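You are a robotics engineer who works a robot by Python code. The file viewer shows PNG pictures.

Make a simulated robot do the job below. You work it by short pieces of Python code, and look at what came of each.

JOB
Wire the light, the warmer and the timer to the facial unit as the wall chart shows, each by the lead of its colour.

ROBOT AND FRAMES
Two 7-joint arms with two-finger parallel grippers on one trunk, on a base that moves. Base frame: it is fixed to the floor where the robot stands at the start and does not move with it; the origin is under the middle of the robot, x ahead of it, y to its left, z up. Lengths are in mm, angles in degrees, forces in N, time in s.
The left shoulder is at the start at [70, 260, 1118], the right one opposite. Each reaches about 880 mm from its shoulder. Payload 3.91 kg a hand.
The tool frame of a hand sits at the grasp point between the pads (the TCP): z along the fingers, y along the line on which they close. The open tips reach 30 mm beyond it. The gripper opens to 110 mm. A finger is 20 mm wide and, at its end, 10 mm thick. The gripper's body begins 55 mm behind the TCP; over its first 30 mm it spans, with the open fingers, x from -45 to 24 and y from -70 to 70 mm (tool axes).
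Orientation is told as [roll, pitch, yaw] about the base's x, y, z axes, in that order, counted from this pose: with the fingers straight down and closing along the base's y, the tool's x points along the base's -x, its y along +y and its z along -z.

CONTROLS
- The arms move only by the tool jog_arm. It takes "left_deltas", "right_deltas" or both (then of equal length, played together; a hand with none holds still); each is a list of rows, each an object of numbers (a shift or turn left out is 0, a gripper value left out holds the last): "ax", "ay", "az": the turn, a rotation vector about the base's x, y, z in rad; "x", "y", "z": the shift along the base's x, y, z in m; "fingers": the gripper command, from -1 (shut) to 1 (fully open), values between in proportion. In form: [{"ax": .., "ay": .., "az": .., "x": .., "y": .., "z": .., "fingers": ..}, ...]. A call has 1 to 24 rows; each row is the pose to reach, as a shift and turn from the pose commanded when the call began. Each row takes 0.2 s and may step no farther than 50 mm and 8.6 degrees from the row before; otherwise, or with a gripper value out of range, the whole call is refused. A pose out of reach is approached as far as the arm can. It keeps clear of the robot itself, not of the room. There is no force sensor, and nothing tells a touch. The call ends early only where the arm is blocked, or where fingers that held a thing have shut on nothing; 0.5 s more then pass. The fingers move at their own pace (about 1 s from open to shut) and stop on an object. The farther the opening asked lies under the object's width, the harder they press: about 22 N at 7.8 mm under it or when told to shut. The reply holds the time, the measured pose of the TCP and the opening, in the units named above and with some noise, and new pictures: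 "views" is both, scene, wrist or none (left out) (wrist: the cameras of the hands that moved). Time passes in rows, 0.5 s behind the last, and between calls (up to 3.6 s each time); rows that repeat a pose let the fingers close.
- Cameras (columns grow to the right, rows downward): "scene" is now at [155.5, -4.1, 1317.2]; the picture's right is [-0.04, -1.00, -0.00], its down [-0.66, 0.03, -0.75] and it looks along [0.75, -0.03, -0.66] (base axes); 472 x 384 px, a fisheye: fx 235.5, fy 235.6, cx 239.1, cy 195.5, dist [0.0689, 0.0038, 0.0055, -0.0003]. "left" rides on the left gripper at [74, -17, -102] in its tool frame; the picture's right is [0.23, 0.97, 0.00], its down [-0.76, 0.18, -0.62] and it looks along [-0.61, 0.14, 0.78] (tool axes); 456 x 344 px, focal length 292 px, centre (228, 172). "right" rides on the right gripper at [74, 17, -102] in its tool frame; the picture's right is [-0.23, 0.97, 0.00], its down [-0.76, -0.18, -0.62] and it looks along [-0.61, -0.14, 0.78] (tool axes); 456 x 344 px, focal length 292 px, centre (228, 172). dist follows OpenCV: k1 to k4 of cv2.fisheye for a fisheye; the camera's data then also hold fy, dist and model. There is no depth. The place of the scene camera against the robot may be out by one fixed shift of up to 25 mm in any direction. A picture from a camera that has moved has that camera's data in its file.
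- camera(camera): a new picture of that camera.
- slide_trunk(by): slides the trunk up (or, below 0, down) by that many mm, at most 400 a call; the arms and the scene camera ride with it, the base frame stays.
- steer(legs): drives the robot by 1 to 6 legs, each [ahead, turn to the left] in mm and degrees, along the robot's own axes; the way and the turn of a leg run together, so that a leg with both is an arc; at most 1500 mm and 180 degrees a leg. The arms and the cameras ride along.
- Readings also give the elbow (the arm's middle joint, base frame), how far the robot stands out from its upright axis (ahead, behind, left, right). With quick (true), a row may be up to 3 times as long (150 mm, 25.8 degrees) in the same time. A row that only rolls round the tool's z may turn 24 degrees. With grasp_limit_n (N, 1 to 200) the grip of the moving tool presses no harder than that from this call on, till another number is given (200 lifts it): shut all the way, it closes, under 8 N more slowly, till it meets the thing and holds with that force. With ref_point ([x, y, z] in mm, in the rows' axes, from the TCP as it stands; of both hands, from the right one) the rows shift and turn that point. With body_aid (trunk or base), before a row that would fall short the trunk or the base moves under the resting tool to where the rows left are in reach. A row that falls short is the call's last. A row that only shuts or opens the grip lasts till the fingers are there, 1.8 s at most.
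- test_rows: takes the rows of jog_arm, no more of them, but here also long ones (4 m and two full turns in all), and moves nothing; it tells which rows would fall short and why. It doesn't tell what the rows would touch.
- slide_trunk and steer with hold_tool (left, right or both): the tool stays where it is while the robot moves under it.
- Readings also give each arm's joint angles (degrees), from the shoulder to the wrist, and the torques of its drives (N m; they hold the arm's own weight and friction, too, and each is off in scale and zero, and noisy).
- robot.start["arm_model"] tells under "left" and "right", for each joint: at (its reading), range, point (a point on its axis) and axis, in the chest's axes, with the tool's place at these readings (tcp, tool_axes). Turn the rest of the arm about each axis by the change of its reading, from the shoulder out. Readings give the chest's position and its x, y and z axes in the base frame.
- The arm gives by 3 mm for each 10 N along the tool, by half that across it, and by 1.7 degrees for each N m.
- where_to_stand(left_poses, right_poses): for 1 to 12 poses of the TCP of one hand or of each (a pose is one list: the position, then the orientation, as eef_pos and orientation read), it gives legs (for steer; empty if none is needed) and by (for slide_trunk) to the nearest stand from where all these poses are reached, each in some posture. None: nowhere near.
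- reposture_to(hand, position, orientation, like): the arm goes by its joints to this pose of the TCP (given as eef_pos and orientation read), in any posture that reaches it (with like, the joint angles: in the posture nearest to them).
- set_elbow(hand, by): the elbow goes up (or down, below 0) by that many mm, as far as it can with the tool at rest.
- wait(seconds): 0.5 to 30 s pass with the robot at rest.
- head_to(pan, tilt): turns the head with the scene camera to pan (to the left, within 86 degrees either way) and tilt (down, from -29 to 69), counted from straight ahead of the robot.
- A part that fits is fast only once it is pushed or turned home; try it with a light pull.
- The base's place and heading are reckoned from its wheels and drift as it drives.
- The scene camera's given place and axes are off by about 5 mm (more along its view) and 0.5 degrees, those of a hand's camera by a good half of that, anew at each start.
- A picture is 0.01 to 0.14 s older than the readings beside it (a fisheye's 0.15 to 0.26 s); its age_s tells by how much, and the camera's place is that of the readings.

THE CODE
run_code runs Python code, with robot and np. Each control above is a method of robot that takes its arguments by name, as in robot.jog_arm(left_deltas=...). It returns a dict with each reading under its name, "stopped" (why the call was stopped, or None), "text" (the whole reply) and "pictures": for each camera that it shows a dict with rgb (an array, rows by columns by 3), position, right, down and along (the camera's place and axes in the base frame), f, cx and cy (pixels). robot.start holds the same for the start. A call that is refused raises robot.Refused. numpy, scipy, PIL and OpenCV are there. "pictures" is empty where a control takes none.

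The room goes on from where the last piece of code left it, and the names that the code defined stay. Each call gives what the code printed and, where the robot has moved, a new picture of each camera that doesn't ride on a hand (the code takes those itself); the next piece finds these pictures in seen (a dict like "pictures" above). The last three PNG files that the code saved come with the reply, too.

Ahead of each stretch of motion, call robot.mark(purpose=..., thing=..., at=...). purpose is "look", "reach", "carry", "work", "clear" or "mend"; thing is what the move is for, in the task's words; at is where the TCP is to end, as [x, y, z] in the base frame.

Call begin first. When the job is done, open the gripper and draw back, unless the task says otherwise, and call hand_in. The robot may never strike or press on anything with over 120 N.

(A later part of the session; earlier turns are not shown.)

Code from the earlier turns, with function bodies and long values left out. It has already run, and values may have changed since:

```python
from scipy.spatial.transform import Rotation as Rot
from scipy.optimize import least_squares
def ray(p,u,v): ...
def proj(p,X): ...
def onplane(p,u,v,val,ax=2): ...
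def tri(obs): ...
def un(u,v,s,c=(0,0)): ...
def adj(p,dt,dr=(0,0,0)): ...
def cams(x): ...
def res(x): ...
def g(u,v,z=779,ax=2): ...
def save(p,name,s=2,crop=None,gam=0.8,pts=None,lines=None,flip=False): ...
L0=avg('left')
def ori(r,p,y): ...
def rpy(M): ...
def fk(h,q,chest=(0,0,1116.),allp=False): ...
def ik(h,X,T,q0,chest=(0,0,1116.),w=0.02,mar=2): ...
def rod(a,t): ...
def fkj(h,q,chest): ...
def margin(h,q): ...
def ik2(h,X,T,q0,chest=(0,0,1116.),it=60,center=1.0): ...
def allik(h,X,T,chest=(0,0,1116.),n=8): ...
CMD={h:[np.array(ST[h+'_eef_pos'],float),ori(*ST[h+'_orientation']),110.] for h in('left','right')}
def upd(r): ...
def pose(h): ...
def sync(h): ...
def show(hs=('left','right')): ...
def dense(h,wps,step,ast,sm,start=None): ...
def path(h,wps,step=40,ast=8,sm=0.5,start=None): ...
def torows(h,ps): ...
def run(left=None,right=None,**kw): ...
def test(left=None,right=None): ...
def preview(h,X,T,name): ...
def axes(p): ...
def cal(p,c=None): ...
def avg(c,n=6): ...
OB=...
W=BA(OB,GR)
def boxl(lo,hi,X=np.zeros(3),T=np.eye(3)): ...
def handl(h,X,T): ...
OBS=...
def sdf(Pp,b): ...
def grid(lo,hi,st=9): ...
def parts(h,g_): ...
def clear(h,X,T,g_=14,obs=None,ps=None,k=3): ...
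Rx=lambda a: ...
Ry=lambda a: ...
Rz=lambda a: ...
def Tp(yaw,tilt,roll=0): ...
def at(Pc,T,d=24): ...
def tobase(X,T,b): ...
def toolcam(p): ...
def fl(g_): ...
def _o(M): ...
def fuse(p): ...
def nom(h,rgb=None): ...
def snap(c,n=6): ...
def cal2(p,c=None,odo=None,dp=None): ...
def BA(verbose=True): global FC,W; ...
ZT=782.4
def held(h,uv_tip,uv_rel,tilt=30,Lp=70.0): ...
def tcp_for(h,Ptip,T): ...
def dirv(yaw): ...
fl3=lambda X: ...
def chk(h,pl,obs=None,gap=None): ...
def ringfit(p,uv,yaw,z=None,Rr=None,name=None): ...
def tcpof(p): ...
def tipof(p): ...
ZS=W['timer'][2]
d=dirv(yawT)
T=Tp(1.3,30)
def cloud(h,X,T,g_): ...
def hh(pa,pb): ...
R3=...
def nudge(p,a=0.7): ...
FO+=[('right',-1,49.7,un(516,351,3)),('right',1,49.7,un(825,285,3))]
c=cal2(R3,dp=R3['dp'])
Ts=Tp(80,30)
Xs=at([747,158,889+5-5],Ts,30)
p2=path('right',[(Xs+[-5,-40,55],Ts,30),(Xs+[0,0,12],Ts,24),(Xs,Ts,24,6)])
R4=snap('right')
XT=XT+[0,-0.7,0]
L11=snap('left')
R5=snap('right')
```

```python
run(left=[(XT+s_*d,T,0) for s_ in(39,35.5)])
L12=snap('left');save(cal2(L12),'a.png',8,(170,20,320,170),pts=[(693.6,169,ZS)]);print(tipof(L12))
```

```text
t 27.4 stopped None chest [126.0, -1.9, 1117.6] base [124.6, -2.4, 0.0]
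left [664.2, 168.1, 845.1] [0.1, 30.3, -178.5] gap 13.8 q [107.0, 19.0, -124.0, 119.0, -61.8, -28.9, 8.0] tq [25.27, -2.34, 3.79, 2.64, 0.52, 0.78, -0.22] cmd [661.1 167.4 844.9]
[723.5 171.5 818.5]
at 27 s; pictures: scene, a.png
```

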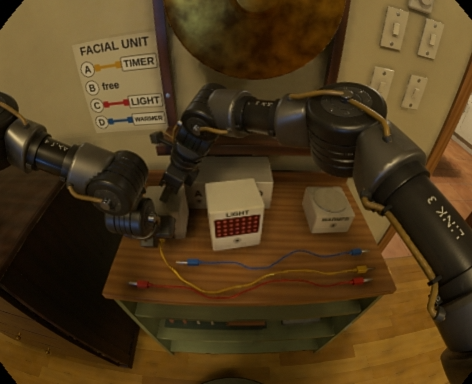

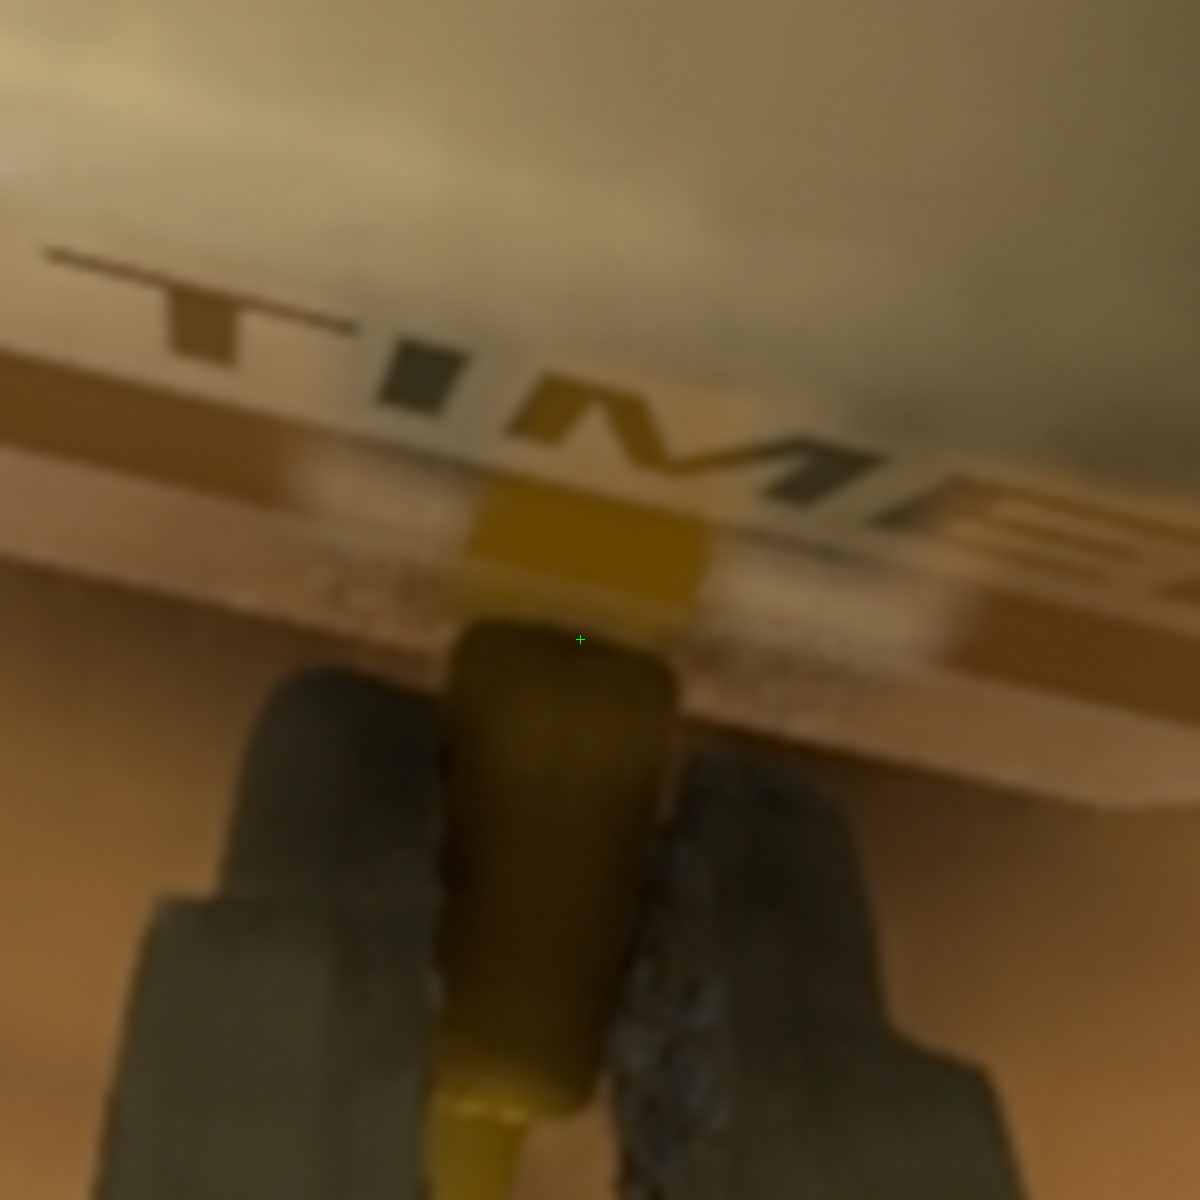

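```python
def mg(h,Pc,T,b,zc=1117.5,dd=30):
    X,TT=tobase(at(Pc,T,dd),T,b);best=-99
    for q7 in(-90,0,90):
        q,e=ik2(h,X,TT,[100,5,-110,80,-55,0,q7],(0,0,zc),it=50)
        if e<1 and q[2]<-40:best=max(best,int(margin(h,q)))
    return best
jobs=[('left','rL',(548,205,790),Tp(90,30)),('left','light',(575,0,818),Tp(5,30)),('left','sW',(755,-290,860),Tp(-65,35)),('left','sW2',(755,-290,860),Tp(-80,40)),
('right','pull0',(712,55,845),Tp(97,-10)),('right','pull1',(718,-75,845),Tp(92,-10)),('right','bL',(615,85,790),Tp(90,30)),('right','warm',(650,-307,818),Tp(0,30)),('right','yR',(569,-357,790),Tp(-90,30)),('right','rR',(537,-334,790),Tp(-90,30)),('right','A',(800,83,818),Tp(0,30,30)),('right','C',(800,-37,818),Tp(0,30,-22)),('right','C0',(720,-37,830),Tp(0,30,-22)),('right','D',(798,-98,818),Tp(0,30,33)),('right','sL',(685,0,932),Tp(80,30))]
for b in[(125,-2,0),(125,-2,-6),(125,-2,-9),(125,-2,-12),(160,-5,-8)]:
    print(b,[(n,mg(h,Pc,T_,b)) for h,n,Pc,T_ in jobs])
```

```text
(125, -2, 0) [('rL', 13), ('light', 6), ('sW', -99), ('sW2', -99), ('pull0', -99), ('pull1', 15), ('bL', 31), ('warm', 17), ('yR', 8), ('rR', 8), ('A', 28), ('C', 6), ('C0', 5), ('D', 47), ('sL', 38)]
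(125, -2, -6) [('rL', 12), ('light', 8), ('sW', 3), ('sW2', 6), ('pull0', -99), ('pull1', 5), ('bL', 23), ('warm', 22), ('yR', 9), ('rR', 10), ('A', 19), ('C', -99), ('C0', 0), ('D', 45), ('sL', 33)]
(125, -2, -9) [('rL', 11), ('light', 9), ('sW', 9), ('sW2', 12), ('pull0', -99), ('pull1', -99), ('bL', 19), ('warm', 25), ('yR', 10), ('rR', 10), ('A', 14), ('C', -99), ('C0', -99), ('D', 41), ('sL', 29)]
(125, -2, -12) [('rL', 11), ('light', 11), ('sW', 14), ('sW2', 18), ('pull0', -99), ('pull1', -99), ('bL', 15), ('warm', 27), ('yR', 10), ('rR', 11), ('A', 10), ('C', -99), ('C0', -99), ('D', 36), ('sL', 24)]
(160, -5, -8) [('rL', 12), ('light', 4), ('sW', 11), ('sW2', 15), ('pull0', -99), ('pull1', 6), ('bL', 21), ('warm', 17), ('yR', 10), ('rR', 10), ('A', 18), ('C', -99), ('C0', -99), ('D', 45), ('sL', 32)]
at 27 s; pictures: none, as the robot has not moved
```

```python
jobs=[('left','push0',(708,60,840),Tp(-81,20)),('left','push1',(715,-65,840),Tp(-88,20)),('left','yR',(569,-357,790),Tp(-90,30)),('left','rR',(537,-334,790),Tp(-90,30)),('left','A',(800,83,818),Tp(0,30,30)),('left','A0',(700,60,830),Tp(0,30,30)),('left','rL',(548,205,790),Tp(90,30)),('left','C',(800,-37,818),Tp(0,30,-30)),
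('left','pull0',(720,-222,851),Tp(-88,-4)),('left','pullup',(720,-222,945),Tp(-88,-4)),('left','pull1',(690,-75,851),Tp(-85,-4)),('left','light',(575,0,818),Tp(5,30)),('left','sW',(760,-295,860),Tp(-80,30)),
('right','bL',(615,85,790),Tp(90,30)),('right','warm',(650,-307,818),Tp(0,30)),('right','bR',(626,-363,790),Tp(-90,30)),('right','D',(798,-98,818),Tp(0,30,33)),('right','sL',(685,0,932),Tp(80,30))]
for b in[(125,-2,0),(125,-2,-15),(125,-2,-19),(150,-6,-16),(150,-6,-20),(175,-10,-18)]:
    print(b,[(n,mg(h,Pc,T_,b)) for h,n,Pc,T_ in jobs])
```

```text
(125, -2, 0) [('push0', 32), ('push1', 22), ('yR', -99), ('rR', -99), ('A', 6), ('A0', 2), ('rL', 13), ('C', 35), ('pull0', -99), ('pullup', -99), ('pull1', -99), ('light', 6), ('sW', -99), ('bL', 31), ('warm', 17), ('bR', 8), ('D', 47), ('sL', 38)]
(125, -2, -15) [('push0', 30), ('push1', 32), ('yR', 9), ('rR', 12), ('A', 7), ('A0', 7), ('rL', 10), ('C', 42), ('pull0', -99), ('pullup', -99), ('pull1', 21), ('light', 10), ('sW', 12), ('bL', 11), ('warm', 28), ('bR', 9), ('D', 32), ('sL', 20)]
(125, -2, -19) [('push0', 28), ('push1', 32), ('yR', 14), ('rR', 16), ('A', 7), ('A0', 7), ('rL', 9), ('C', 39), ('pull0', -99), ('pullup', -99), ('pull1', 21), ('light', 6), ('sW', 20), ('bL', 6), ('warm', 29), ('bR', 9), ('D', 25), ('sL', 14)]
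(150, -6, -16) [('push0', 29), ('push1', 32), ('yR', 10), ('rR', 12), ('A', 7), ('A0', 8), ('rL', 7), ('C', 37), ('pull0', -99), ('pullup', -99), ('pull1', 22), ('light', 5), ('sW', 18), ('bL', 11), ('warm', 27), ('bR', 10), ('D', 32), ('sL', 20)]
(150, -6, -20) [('push0', 26), ('push1', 31), ('yR', 15), ('rR', 17), ('A', 6), ('A0', 7), ('rL', 3), ('C', 32), ('pull0', 4), ('pullup', 3), ('pull1', 22), ('light', 1), ('sW', 25), ('bL', 6), ('warm', 28), ('bR', 10), ('D', 26), ('sL', 15)]
(175, -10, -18) [('push0', 22), ('push1', 32), ('yR', 12), ('rR', 14), ('A', 6), ('A0', 8), ('rL', 0), ('C', 29), ('pull0', 3), ('pullup', 2), ('pull1', 23), ('light', -99), ('sW', 23), ('bL', 10), ('warm', 23), ('bR', 10), ('D', 32), ('sL', 19)]
at 27 s; pictures: none, as the robot has not moved
```

```python
jobs=[('left','pull0',(725,-222,876),Tp(-88,-3,20)),('left','pullup',(715,-222,950),Tp(-88,0,20)),('left','pull1',(695,-75,876),Tp(-85,-3,20))]
print(Tp(-88,-3,20)[:,2])
for b in[(125,-2,-15),(125,-2,-17),(135,-4,-16)]:
    print(b,[(n,mg(h,Pc,T_,b)) for h,n,Pc,T_ in jobs])
for yc,yw in((-135,0),(-145,0),(-150,0),(-145,6)):
    park=dict(OBS);park['light']=[718,yc,110,130,ZT,928,yw]
    for n,Pc,rolls in[('A',(814,83,818),(25,30,35)),('C',(812,-37,818),(-20,-30))]:
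        for ro in rolls:
            T_=Tp(-1.4,30,ro)
            print(yc,yw,n,ro,[[c for c in clear('left',at(np.array(Pc)-[b,0,0],T_,30),T_,g_,park,k=4) if c[2]not in('table',) and c[1:]!=('fing','unit')][:3] for b,g_ in((14,22),(55,14))])
```

```text
[ 0.3  0.1 -0.9]
(125, -2, -15) [('pull0', -99), ('pullup', 2), ('pull1', 19)]
(125, -2, -17) [('pull0', 2), ('pullup', 5), ('pull1', 19)]
(135, -4, -16) [('pull0', 1), ('pullup', 4), ('pull1', 19)]
-135 0 A 25 [[(3, 'cam', 'shelf'), (10, 'body', 'timer'), (11, 'fing', 'timer')], [(10, 'body', 'timer'), (14, 'fing', 'timer'), (37, 'wrist', 'light')]]
-135 0 A 30 [[(6, 'cam', 'shelf'), (12, 'fing', 'timer'), (16, 'body', 'timer')], [(15, 'fing', 'timer'), (16, 'body', 'timer'), (21, 'wrist', 'light')]]
-135 0 A 35 [[(3, 'wrist', 'light'), (7, 'cam', 'shelf'), (12, 'fing', 'timer')], [(5, 'wrist', 'light'), (15, 'fing', 'timer'), (22, 'body', 'timer')]]
-135 0 C -20 [[(2, 'body', 'light'), (7, 'cam', 'shelf'), (14, 'fing', 'light')], [(2, 'body', 'light'), (16, 'fing', 'light'), (43, 'cam', 'shelf')]]
-135 0 C -30 [[(14, 'cam', 'shelf'), (16, 'body', 'light'), (18, 'fing', 'light')], [(16, 'body', 'light'), (16, 'fing', 'light'), (40, 'body', 'timer')]]
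-145 0 A 25 [[(3, 'cam', 'shelf'), (10, 'body', 'timer'), (11, 'fing', 'timer')], [(10, 'body', 'timer'), (14, 'fing', 'timer'), (43, 'cam', 'shelf')]]
-145 0 A 30 [[(6, 'cam', 'shelf'), (12, 'fing', 'timer'), (16, 'body', 'timer')], [(15, 'fing', 'timer'), (16, 'body', 'timer'), (29, 'wrist', 'light')]]
-145 0 A 35 [[(7, 'cam', 'shelf'), (11, 'wrist', 'light'), (12, 'fing', 'timer')], [(13, 'wrist', 'light'), (15, 'fing', 'timer'), (22, 'body', 'timer')]]
-145 0 C -20 [[(7, 'cam', 'shelf'), (12, 'body', 'light'), (24, 'fing', 'light')], [(12, 'body', 'light'), (26, 'fing', 'light'), (43, 'cam', 'shelf')]]
-145 0 C -30 [[(14, 'cam', 'shelf'), (26, 'body', 'light')], [(26, 'body', 'light'), (26, 'fing', 'light'), (40, 'body', 'timer')]]
-150 0 A 25 [[(3, 'cam', 'shelf'), (10, 'body', 'timer'), (11, 'fing', 'timer')], [(10, 'body', 'timer'), (14, 'fing', 'timer'), (43, 'cam', 'shelf')]]
-150 0 A 30 [[(6, 'cam', 'shelf'), (12, 'fing', 'timer'), (16, 'body', 'timer')], [(15, 'fing', 'timer'), (16, 'body', 'timer'), (33, 'wrist', 'light')]]
-150 0 A 35 [[(7, 'cam', 'shelf'), (12, 'fing', 'timer'), (15, 'wrist', 'light')], [(15, 'fing', 'timer'), (17, 'wrist', 'light'), (22, 'body', 'timer')]]
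-150 0 C -20 [[(7, 'cam', 'shelf'), (17, 'body', 'light')], [(17, 'body', 'light'), (31, 'fing', 'light'), (43, 'cam', 'shelf')]]
-150 0 C -30 [[(14, 'cam', 'shelf'), (29, 'cam', 'unit')], [(31, 'body', 'light'), (31, 'fing', 'light'), (40, 'body', 'timer')]]
-145 6 A 25 [[(3, 'cam', 'shelf'), (10, 'body', 'timer'), (11, 'fing', 'timer')], [(10, 'body', 'timer'), (14, 'fing', 'timer'), (43, 'cam', 'shelf')]]
-145 6 A 30 [[(6, 'cam', 'shelf'), (12, 'fing', 'timer'), (16, 'body', 'timer')], [(15, 'fing', 'timer'), (16, 'body', 'timer'), (33, 'wrist', 'light')]]
-145 6 A 35 [[(7, 'cam', 'shelf'), (12, 'fing', 'timer'), (13, 'wrist', 'light')], [(15, 'fing', 'timer'), (16, 'wrist', 'light'), (22, 'body', 'timer')]]
-145 6 C -20 [[(7, 'cam', 'shelf'), (10, 'body', 'light'), (20, 'fing', 'light')], [(14, 'body', 'light'), (22, 'fing', 'light'), (43, 'cam', 'shelf')]]
-145 6 C -30 [[(14, 'cam', 'shelf'), (24, 'body', 'light')], [(22, 'fing', 'light'), (28, 'body', 'light'), (40, 'body', 'timer')]]
at 27 s; pictures: none, as the robot has not moved
```

```python
OBS['tplug']=[673,169.5,42,14,811,825,1]
Xn=XT+38*d
robot.mark(purpose='clear',thing='yellow lead',at=fl3(Xn-50*T[:,2]))
Tq=Tp(-80.6,18);n0=-dirv(-80.6)
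def pushpose(cx,cy,yw,off=0,tilt=18,z=836):
    T_=Tp(yw-90,tilt);n=Rz(yw)[:,1];return at(np.array([cx,cy,z])+n*(65+9.5+off),T_,30),T_
Xq,Tq=pushpose(718.4,-22,9.4,14)
pa=[(Xn,T,0),(Xn,T,34)]
pl=path('left',[(Xn-55*T[:,2],T,36),((655,120,965),Tp(-40,24),55),(Xq+[-3,12,92],Tq,60),(Xq,Tq,60,30)],start=pa[-1])
Xr=CMD['right'][0]
pr=path('right',[(Xr+[-3,-30,60],None,26),((700,-60,1010),None,34),((600,-190,1000),None,34),((560,-225,965),Tp(85,30),34)],step=46)
chk('left',pl[2:]);chk('right',pr[2:])
print([hh(pl[min(i,len(pl)-1)],pr[min(i,len(pr)-1)]) for i in range(max(len(pl),len(pr)))])
r=test(left=pl,right=pr)
```

```text
left clearance [(10, 'fing', 'timer', 14), (12, 'fing', 'timer', 13), (14, 'fing', 'light', 14), (15, 'fing', 'light', 13)] 15
right clearance [(29, 'fing', 'light', 1), (36, 'fing', 'light', 2), (39, 'body', 'shelf', 0), (45, 'fing', 'light', 3)] 11
[26, 41, 62, 80, 89, 109, 131, 154, 185, 211, 233, 247, 246, 247, 251, 254, 252]
every row is in reach
at 27 s; pictures: scene
```

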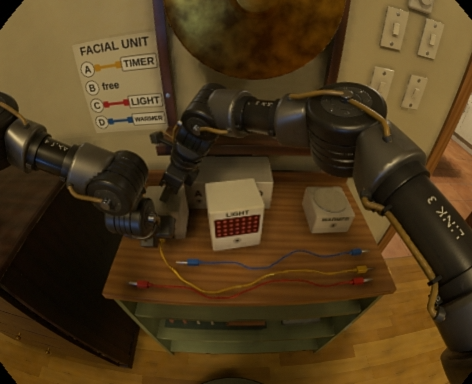

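```python
robot.mark(purpose='clear',thing='yellow lead',at=fl3(Xn))
run(left=pa)
Xq,Tq=pushpose(718.4,-22,9.4,11)
pl=path('left',[(Xn-55*T[:,2],T,36),((655,120,965),Tp(-40,24),55),(Xq+[-3,12,92],Tq,60),(Xq,Tq,60,30)])
robot.mark(purpose='reach',thing='light',at=fl3(Xq))
run(left=pl,right=pr)
L13=snap('left');S4=snap('scene')
def obl(b): return boxl((-b[2]/2,-b[3]/2,b[4]),(b[2]/2,b[3]/2,b[5]),np.array([b[0],b[1],0]),Rz(b[6]))
save(cal2(L13),'a.png',2);save(cal2(S4),'b.png',5,(90,100,410,320),lines=obl(OBS['light']))
```

```text
t 28.2 stopped None chest [125.3, -1.0, 1119.1] base [124.3, -2.4, 0.0]
left [661.6, 167.1, 846.0] [0.1, 29.8, -179.1] gap 33.8 q [107.2, 19.2, -123.8, 119.1, -61.7, -28.3, 7.3] tq [26.93, -0.74, 3.4, -0.68, 0.18, -0.22, -0.16] cmd [663.6 167.4 844.9]
t 32.2 stopped None chest [126.1, -1.2, 1117.7] base [124.4, -2.4, 0.0]
left [700.8, 72.8, 865.5] [0.2, 17.8, 99.4] gap 58.7 q [107.3, 14.8, -122.1, 90.8, -43.7, 17.3, -89.9] tq [31.42, -0.65, 4.08, -2.31, 0.65, 0.28, -0.21] cmd [702.9  71.5 864.5]
right [561.3, -223.5, 963.4] [-0.1, 30.0, -95.1] gap 34.1 q [114.2, 55.8, -106.4, 127.8, -54.2, 18.3, -95.7] tq [10.92, -2.86, 6.78, -1.32, 0.73, 0.08, 0.0] cmd [ 560. -225.  965.]
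at 32 s; pictures: scene, a.png, b.png
```

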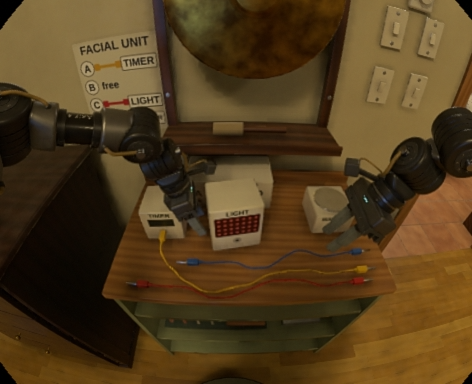

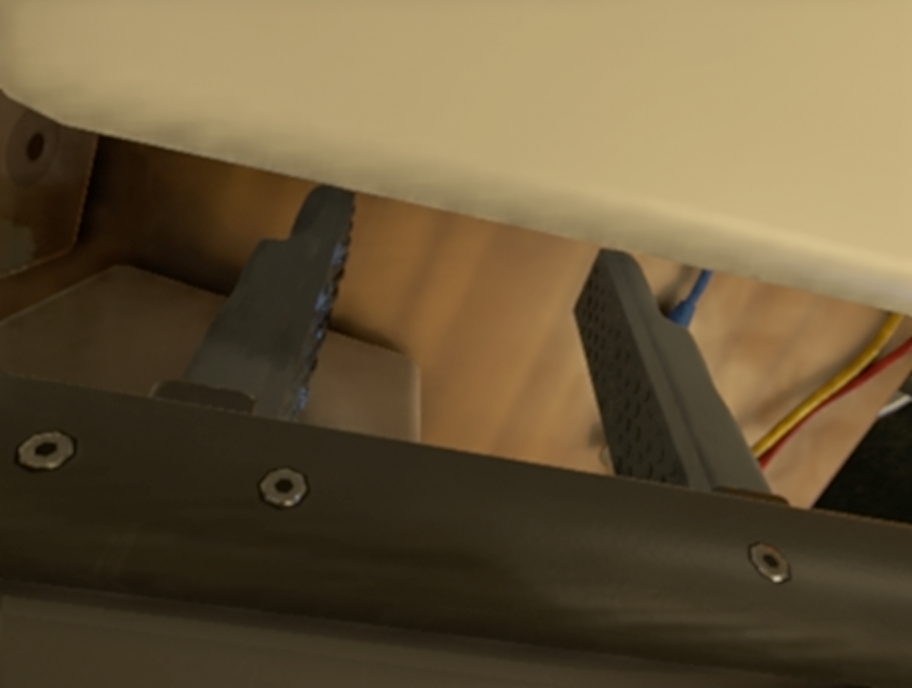

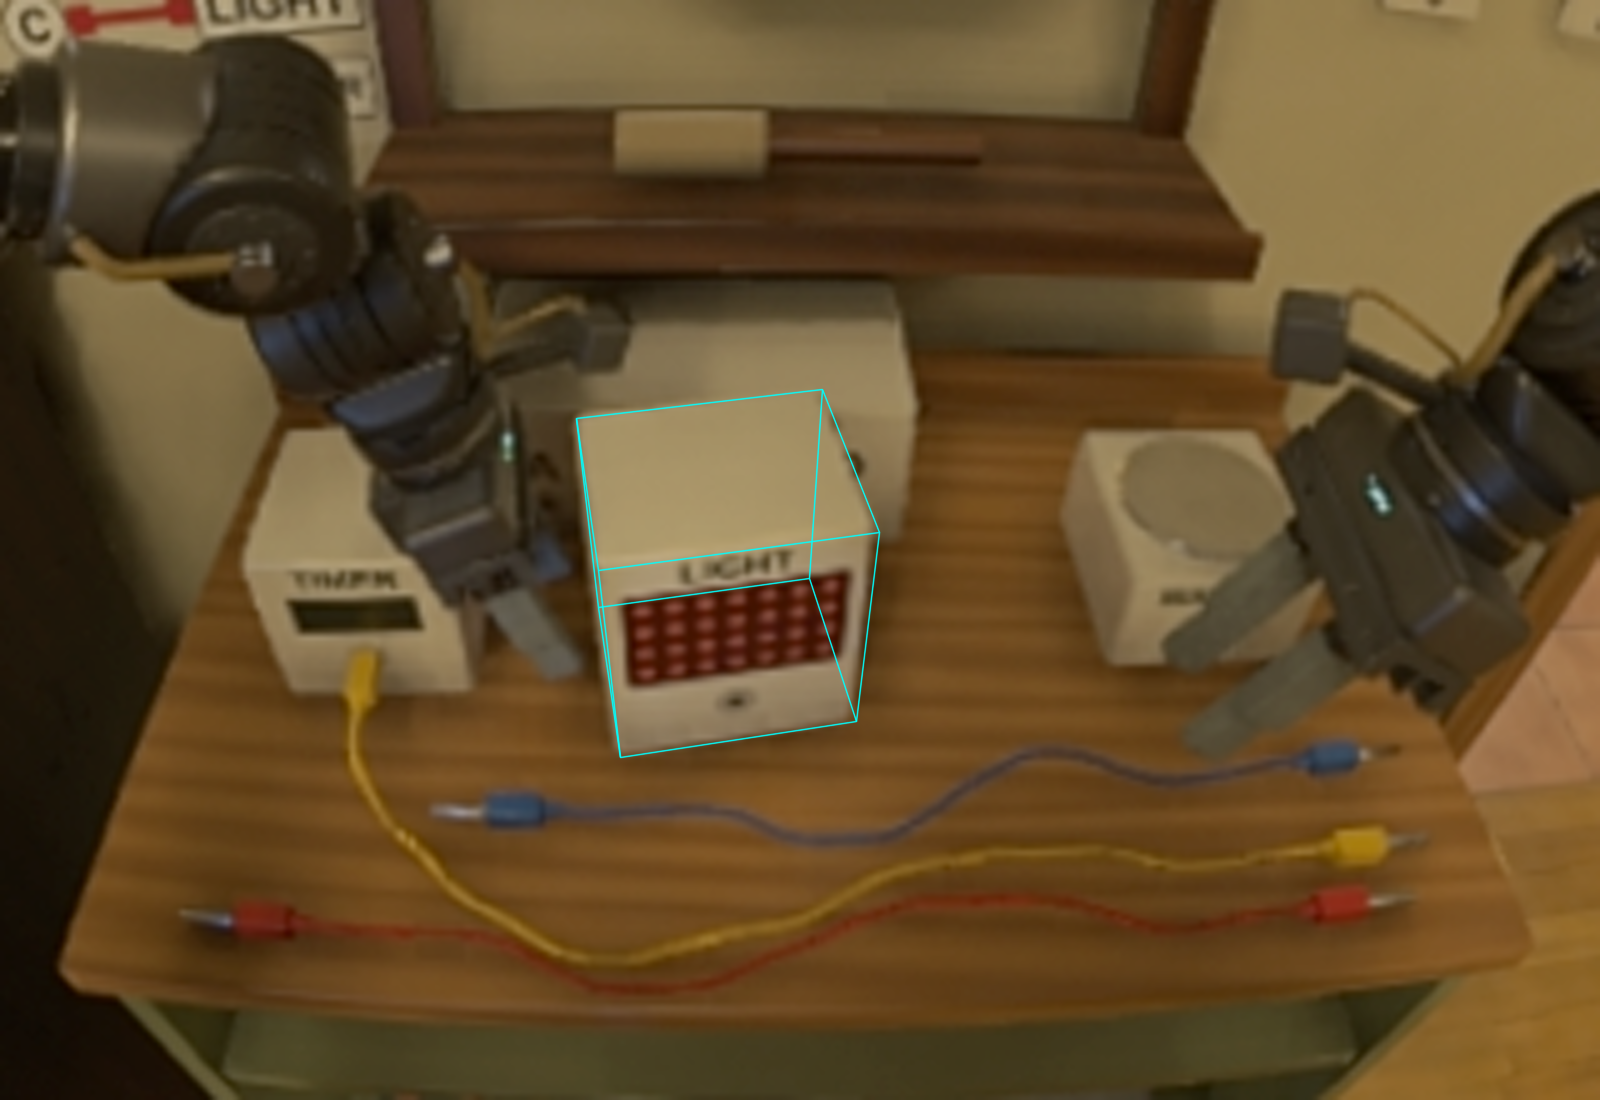

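```python
OB['A']+=[(L13,un(36,147,2))]
nudge(L13,0.6)
Xe,Te=pushpose(714,-150,6)
pl=path('left',[(pushpose(718.4,-22,9.4,-3)[0],Tq,60,8),(Xe,Te,60,15)],sm=0.4)
robot.mark(purpose='work',thing='light',at=fl3(Xe))
run(left=pl)
S5=snap('scene');OBS['light']=[714,-147,110,130,ZT,928,6]
save(cal2(S5),'b.png',5,(90,100,410,320),lines=obl(OBS['light']))
```

```text
offset [-1.2  0.3  0.5] [ 0.2  0.2 -0.1]
t 35.0 stopped None chest [125.8, 0.8, 1116.6] base [124.4, -2.4, 0.1]
left [706.2, -61.7, 865.0] [0.4, 17.3, 96.9] gap 58.7 q [104.2, -4.2, -119.1, 73.4, -46.0, 22.5, -87.3] tq [32.54, -2.2, 6.49, -3.21, 2.49, 0.14, -0.21] cmd [705.2 -66.7 864.5]
at 35 s; pictures: scene, b.png
```

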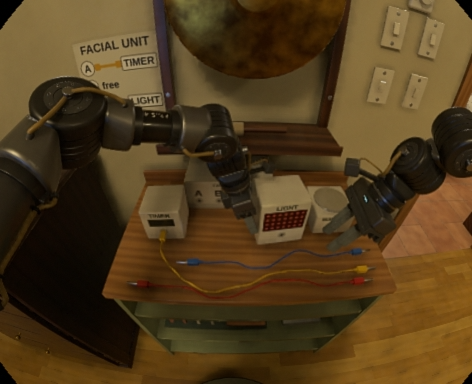

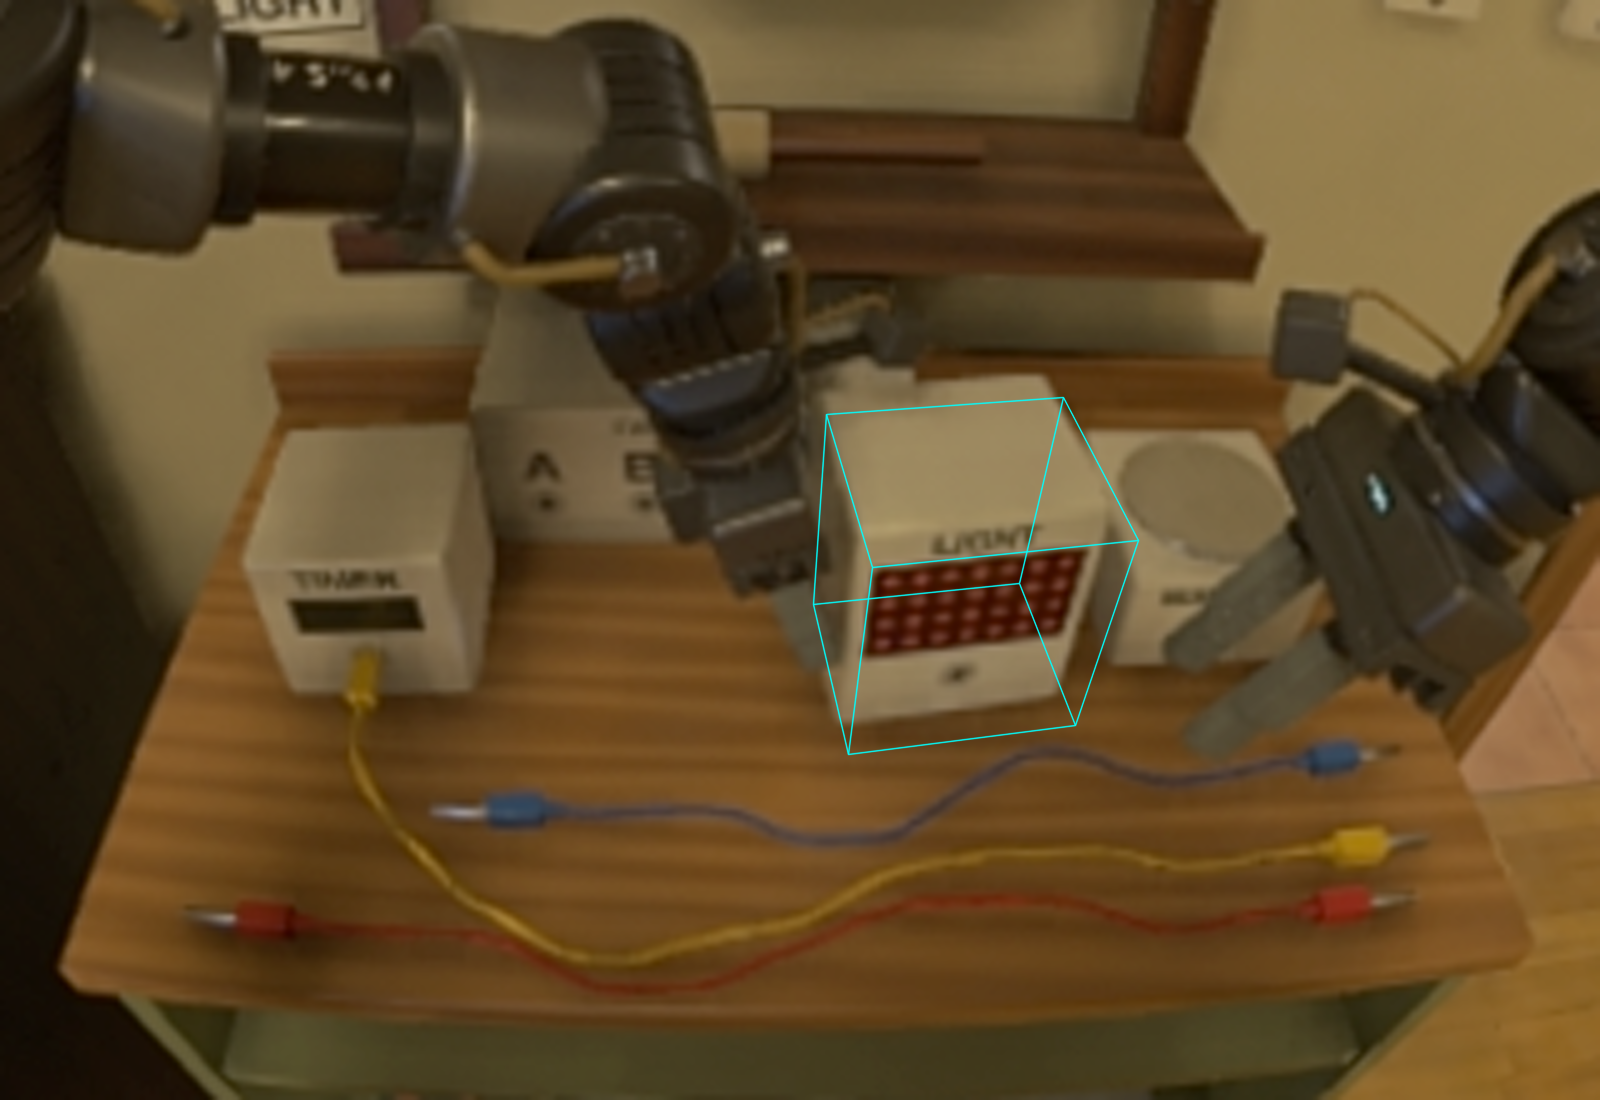

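```python
cs=(90,100)
def fitlight(p,obs):
    c=cal2(p)
    def r(x): return np.concatenate([proj(c,np.array([x[0],x[1],0])+Rz(x[2])@np.array(q,float))-uv for q,uv in obs])
    s=least_squares(r,[720,-100,5]);print('light',s.x,s.fun);return s.x
xl=fitlight(S5,[((-55,0,ZS),un(958,674,5,cs)),((-54,-64,ZT+1),un(1060,694,5,cs)),((-54,64,ZT+1),un(842,721,5,cs)),((54,-64,927),un(1043,375,5,cs)),((-54,-64,927),un(1112,505,5,cs))])
L14=snap('left');save(cal2(L14),'a.png',3,lines=obl([*xl[:2],110,130,ZT,928,xl[2]]))
save(cal2(S5),'b.png',10,(220,160,340,260))
```

```text
light [ 734.6 -142.1    6.8] [ 0.5 -0.8 -0.4 -0.4 -0.6  0.2 -0.2  0.1  0.6  0.8]
at 35 s; pictures: a.png, b.png
```

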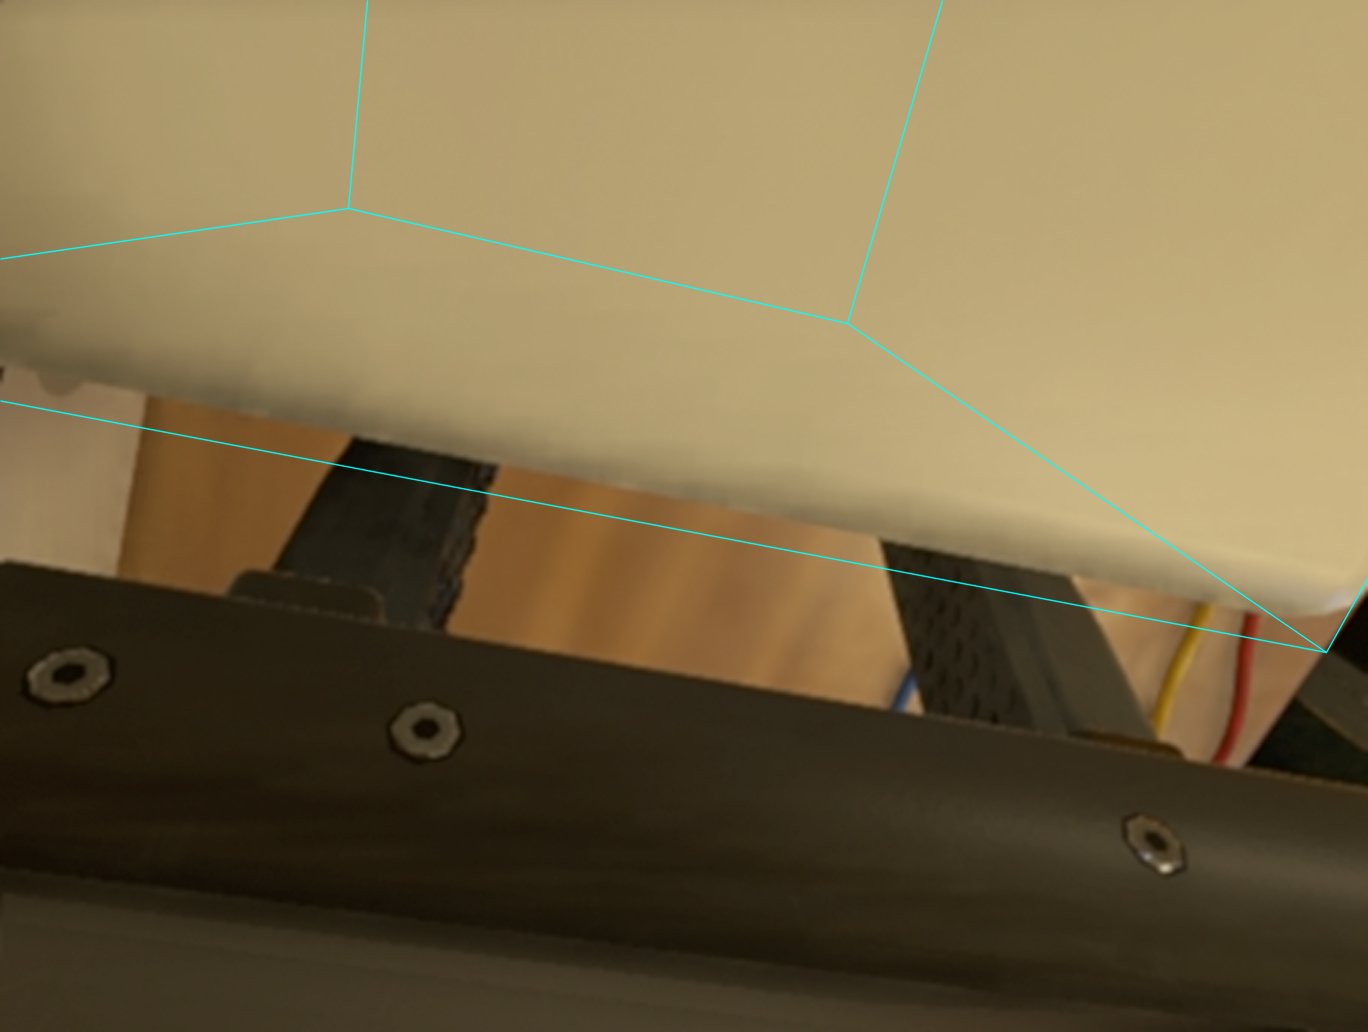

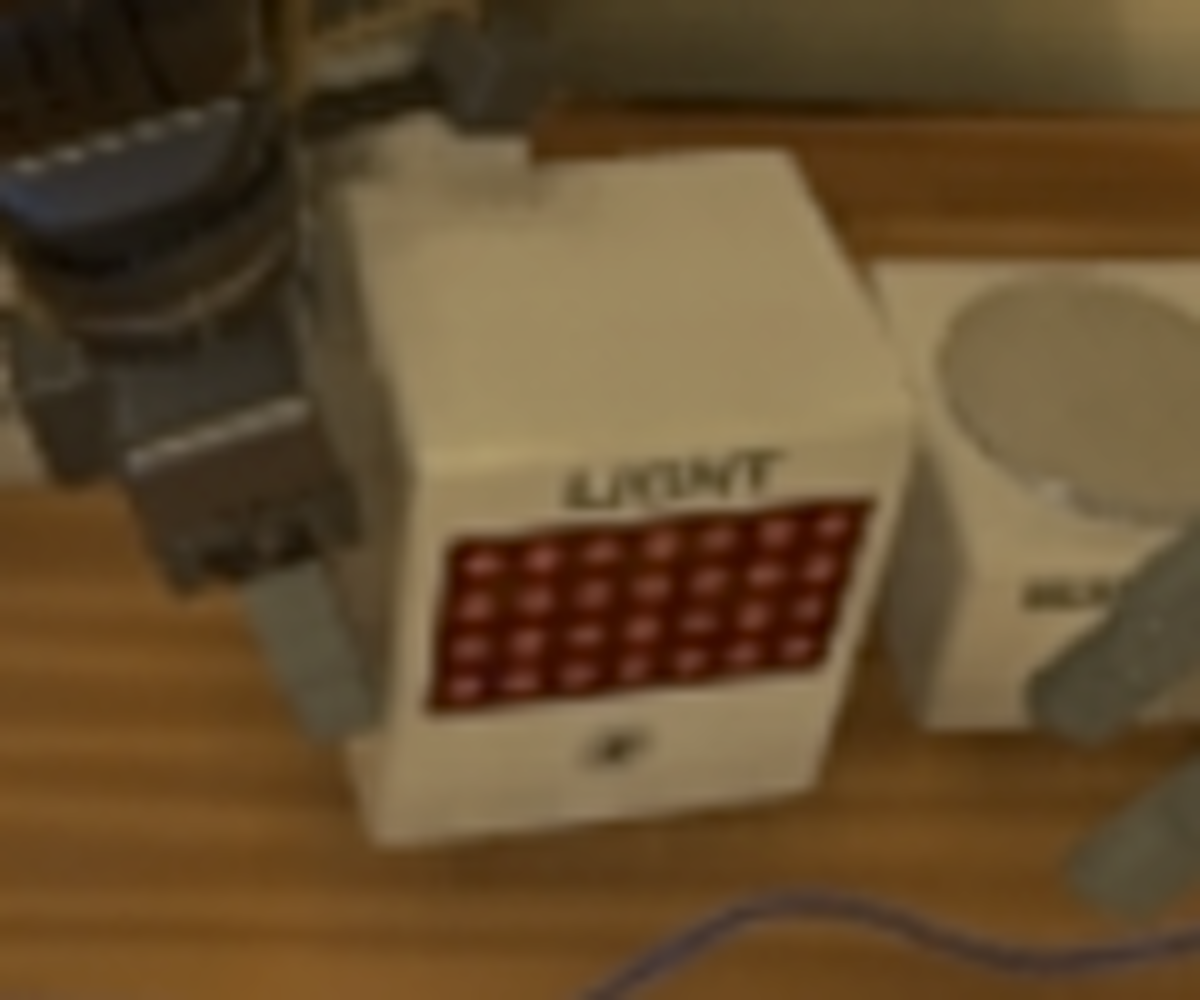

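```python
OBS['light']=[734.6,-142.3,110,130,ZT,929,6.8]
print(Tp(111,18,-15)[:,2])
jobs=[('left','yR',(569,-357,790),Tp(-90,30)),('left','A',(800,83,818),Tp(0,30,28)),('left','A0',(700,60,830),Tp(0,30,28)),('left','rL',(548,205,790),Tp(90,30)),('left','C',(800,-37,818),Tp(0,30,-25)),
('left','pull0',(730,-222,840),Tp(111,16,0)),('left','pull0l',(730,-222,840),Tp(111,16,-15)),('left','up',(730,-222,950),Tp(111,16,-15)),('left','pull1',(688,-75,840),Tp(93,16,-15)),('left','light',(575,0,818),Tp(5,30)),('left','light2',(615,0,818),Tp(5,30)),('left','sW',(760,-295,860),Tp(-80,30)),
('right','warm',(650,-307,818),Tp(0,30)),('right','bR',(626,-363,790),Tp(-90,30)),('right','D',(798,-98,818),Tp(0,30,33)),('right','sL',(685,-15,932),Tp(80,35))]
for b in[(125,-2,-22),(125,-2,-26),(125,-2,-30),(160,-10,-26),(160,-10,-30)]:
    print(b,[(n,mg(h,Pc,T_,b)) for h,n,Pc,T_ in jobs])
```

```text
[ 0.1  0.4 -0.9]
(125, -2, -22) [('yR', 18), ('A', 7), ('A0', 7), ('rL', 6), ('C', 35), ('pull0', -99), ('pull0l', -99), ('up', -99), ('pull1', 14), ('light', 3), ('light2', 9), ('sW', 26), ('warm', 29), ('bR', 8), ('D', 20), ('sL', 15)]
(125, -2, -26) [('yR', 23), ('A', 6), ('A0', 5), ('rL', 2), ('C', 33), ('pull0', -99), ('pull0l', -99), ('up', -99), ('pull1', 14), ('light', -99), ('light2', 5), ('sW', 33), ('warm', 30), ('bR', 7), ('D', 13), ('sL', 9)]
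(125, -2, -30) [('yR', 28), ('A', 5), ('A0', 4), ('rL', -99), ('C', 29), ('pull0', -99), ('pull0l', -99), ('up', -99), ('pull1', 14), ('light', -99), ('light2', 1), ('sW', 37), ('warm', 31), ('bR', 2), ('D', 5), ('sL', 3)]
(160, -10, -26) [('yR', 22), ('A', 5), ('A0', 5), ('rL', -99), ('C', 25), ('pull0', -99), ('pull0l', -99), ('up', -99), ('pull1', 15), ('light', -99), ('light2', -99), ('sW', 35), ('warm', 29), ('bR', 9), ('D', 18), ('sL', 13)]
(160, -10, -30) [('yR', 27), ('A', 4), ('A0', 4), ('rL', -99), ('C', 21), ('pull0', 1), ('pull0l', 5), ('up', -99), ('pull1', 15), ('light', -99), ('light2', -99), ('sW', 37), ('warm', 30), ('bR', 5), ('D', 12), ('sL', 7)]
at 35 s; pictures: none, as the robot has not moved
```

```python
ZP=790.
Xl=CMD['left'][0]
pl=path('left',[(Xl+[-3,25,25],None,58),((650,70,985),Tp(-55,18),45),((590,250,985),Tp(0,22),36),((560,300,935),Tp(65,25),32)],ast=8.3)
yb=np.degrees(np.arctan2(*(W['bLt']-W['bL'])[1::-1]));print(yb,W['bL'])
Tb=Tp(yb,30);Xb=at([W['bL'][0],W['bL'][1]+1,ZP+24],Tb,30)
pr=path('right',[((590,-40,935),Tb,32),(Xb,Tb,32,30)],step=34)
pr=[tuple(CMD['right'])]*(len(pl)-len(pr))+pr
chk('left',pl[2:]);chk('right',pr);print([hh(a,b) for a,b in zip(pl,pr)])
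r=test(left=pl,right=pr)
```

```text
91.29145104578718 [615.3  84.5 791.5]
left clearance [(47, 'fing', 'light', 0), (67, 'fing', 'timer', 3), (69, 'fing', 'timer', 2), (71, 'fing', 'timer', 4)] 20
right clearance [(31, 'body', 'light', 17), (33, 'body', 'light', 18), (34, 'body', 'light', 16), (43, 'body', 'light', 19)] 22
[144, 158, 168, 184, 204, 228, 248, 269, 291, 307, 305, 297, 284, 256, 225, 197, 176, 159, 144, 129, 120, 118]
every row is in reach
at 35 s; pictures: scene
```

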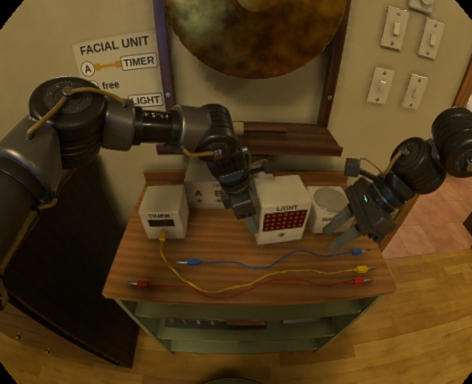

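```python
robot.mark(purpose='reach',thing='blue lead',at=fl3(Xb-[0,0,24]))
run(left=pl,right=pr)
R6=snap('right');S6=snap('scene');L15=snap('left')
save(cal2(R6),'a.png',3,pts=[W['bL'],W['bLt']]);save(cal2(S6),'b.png',5,(90,100,410,320),lines=obl(OBS['light']),pts=[W['A']])
cr=(150,10);save(R6,'c.png',8,(150,10,290,180))
```

```text
t 39.8 stopped None chest [125.4, -1.9, 1118.1] base [124.4, -2.4, 0.0]
left [560.1, 299.7, 936.3] [0.1, 24.9, -115.2] gap 33.9 q [127.5, 22.8, -130.7, 134.3, -74.2, 3.1, 74.4] tq [22.98, -1.64, 1.89, -0.82, -0.5, 0.07, -0.15] cmd [560. 300. 935.]
right [616.8, 69.6, 840.6] [0.0, 29.9, -88.9] gap 31.7 q [94.1, 8.2, -106.6, 96.6, -43.7, 3.4, -91.4] tq [16.01, 0.54, 7.51, -0.01, 0.92, -0.01, -0.01] cmd [615.7  70.5 840. ]
at 40 s; pictures: scene, a.png, b.png, c.png
```

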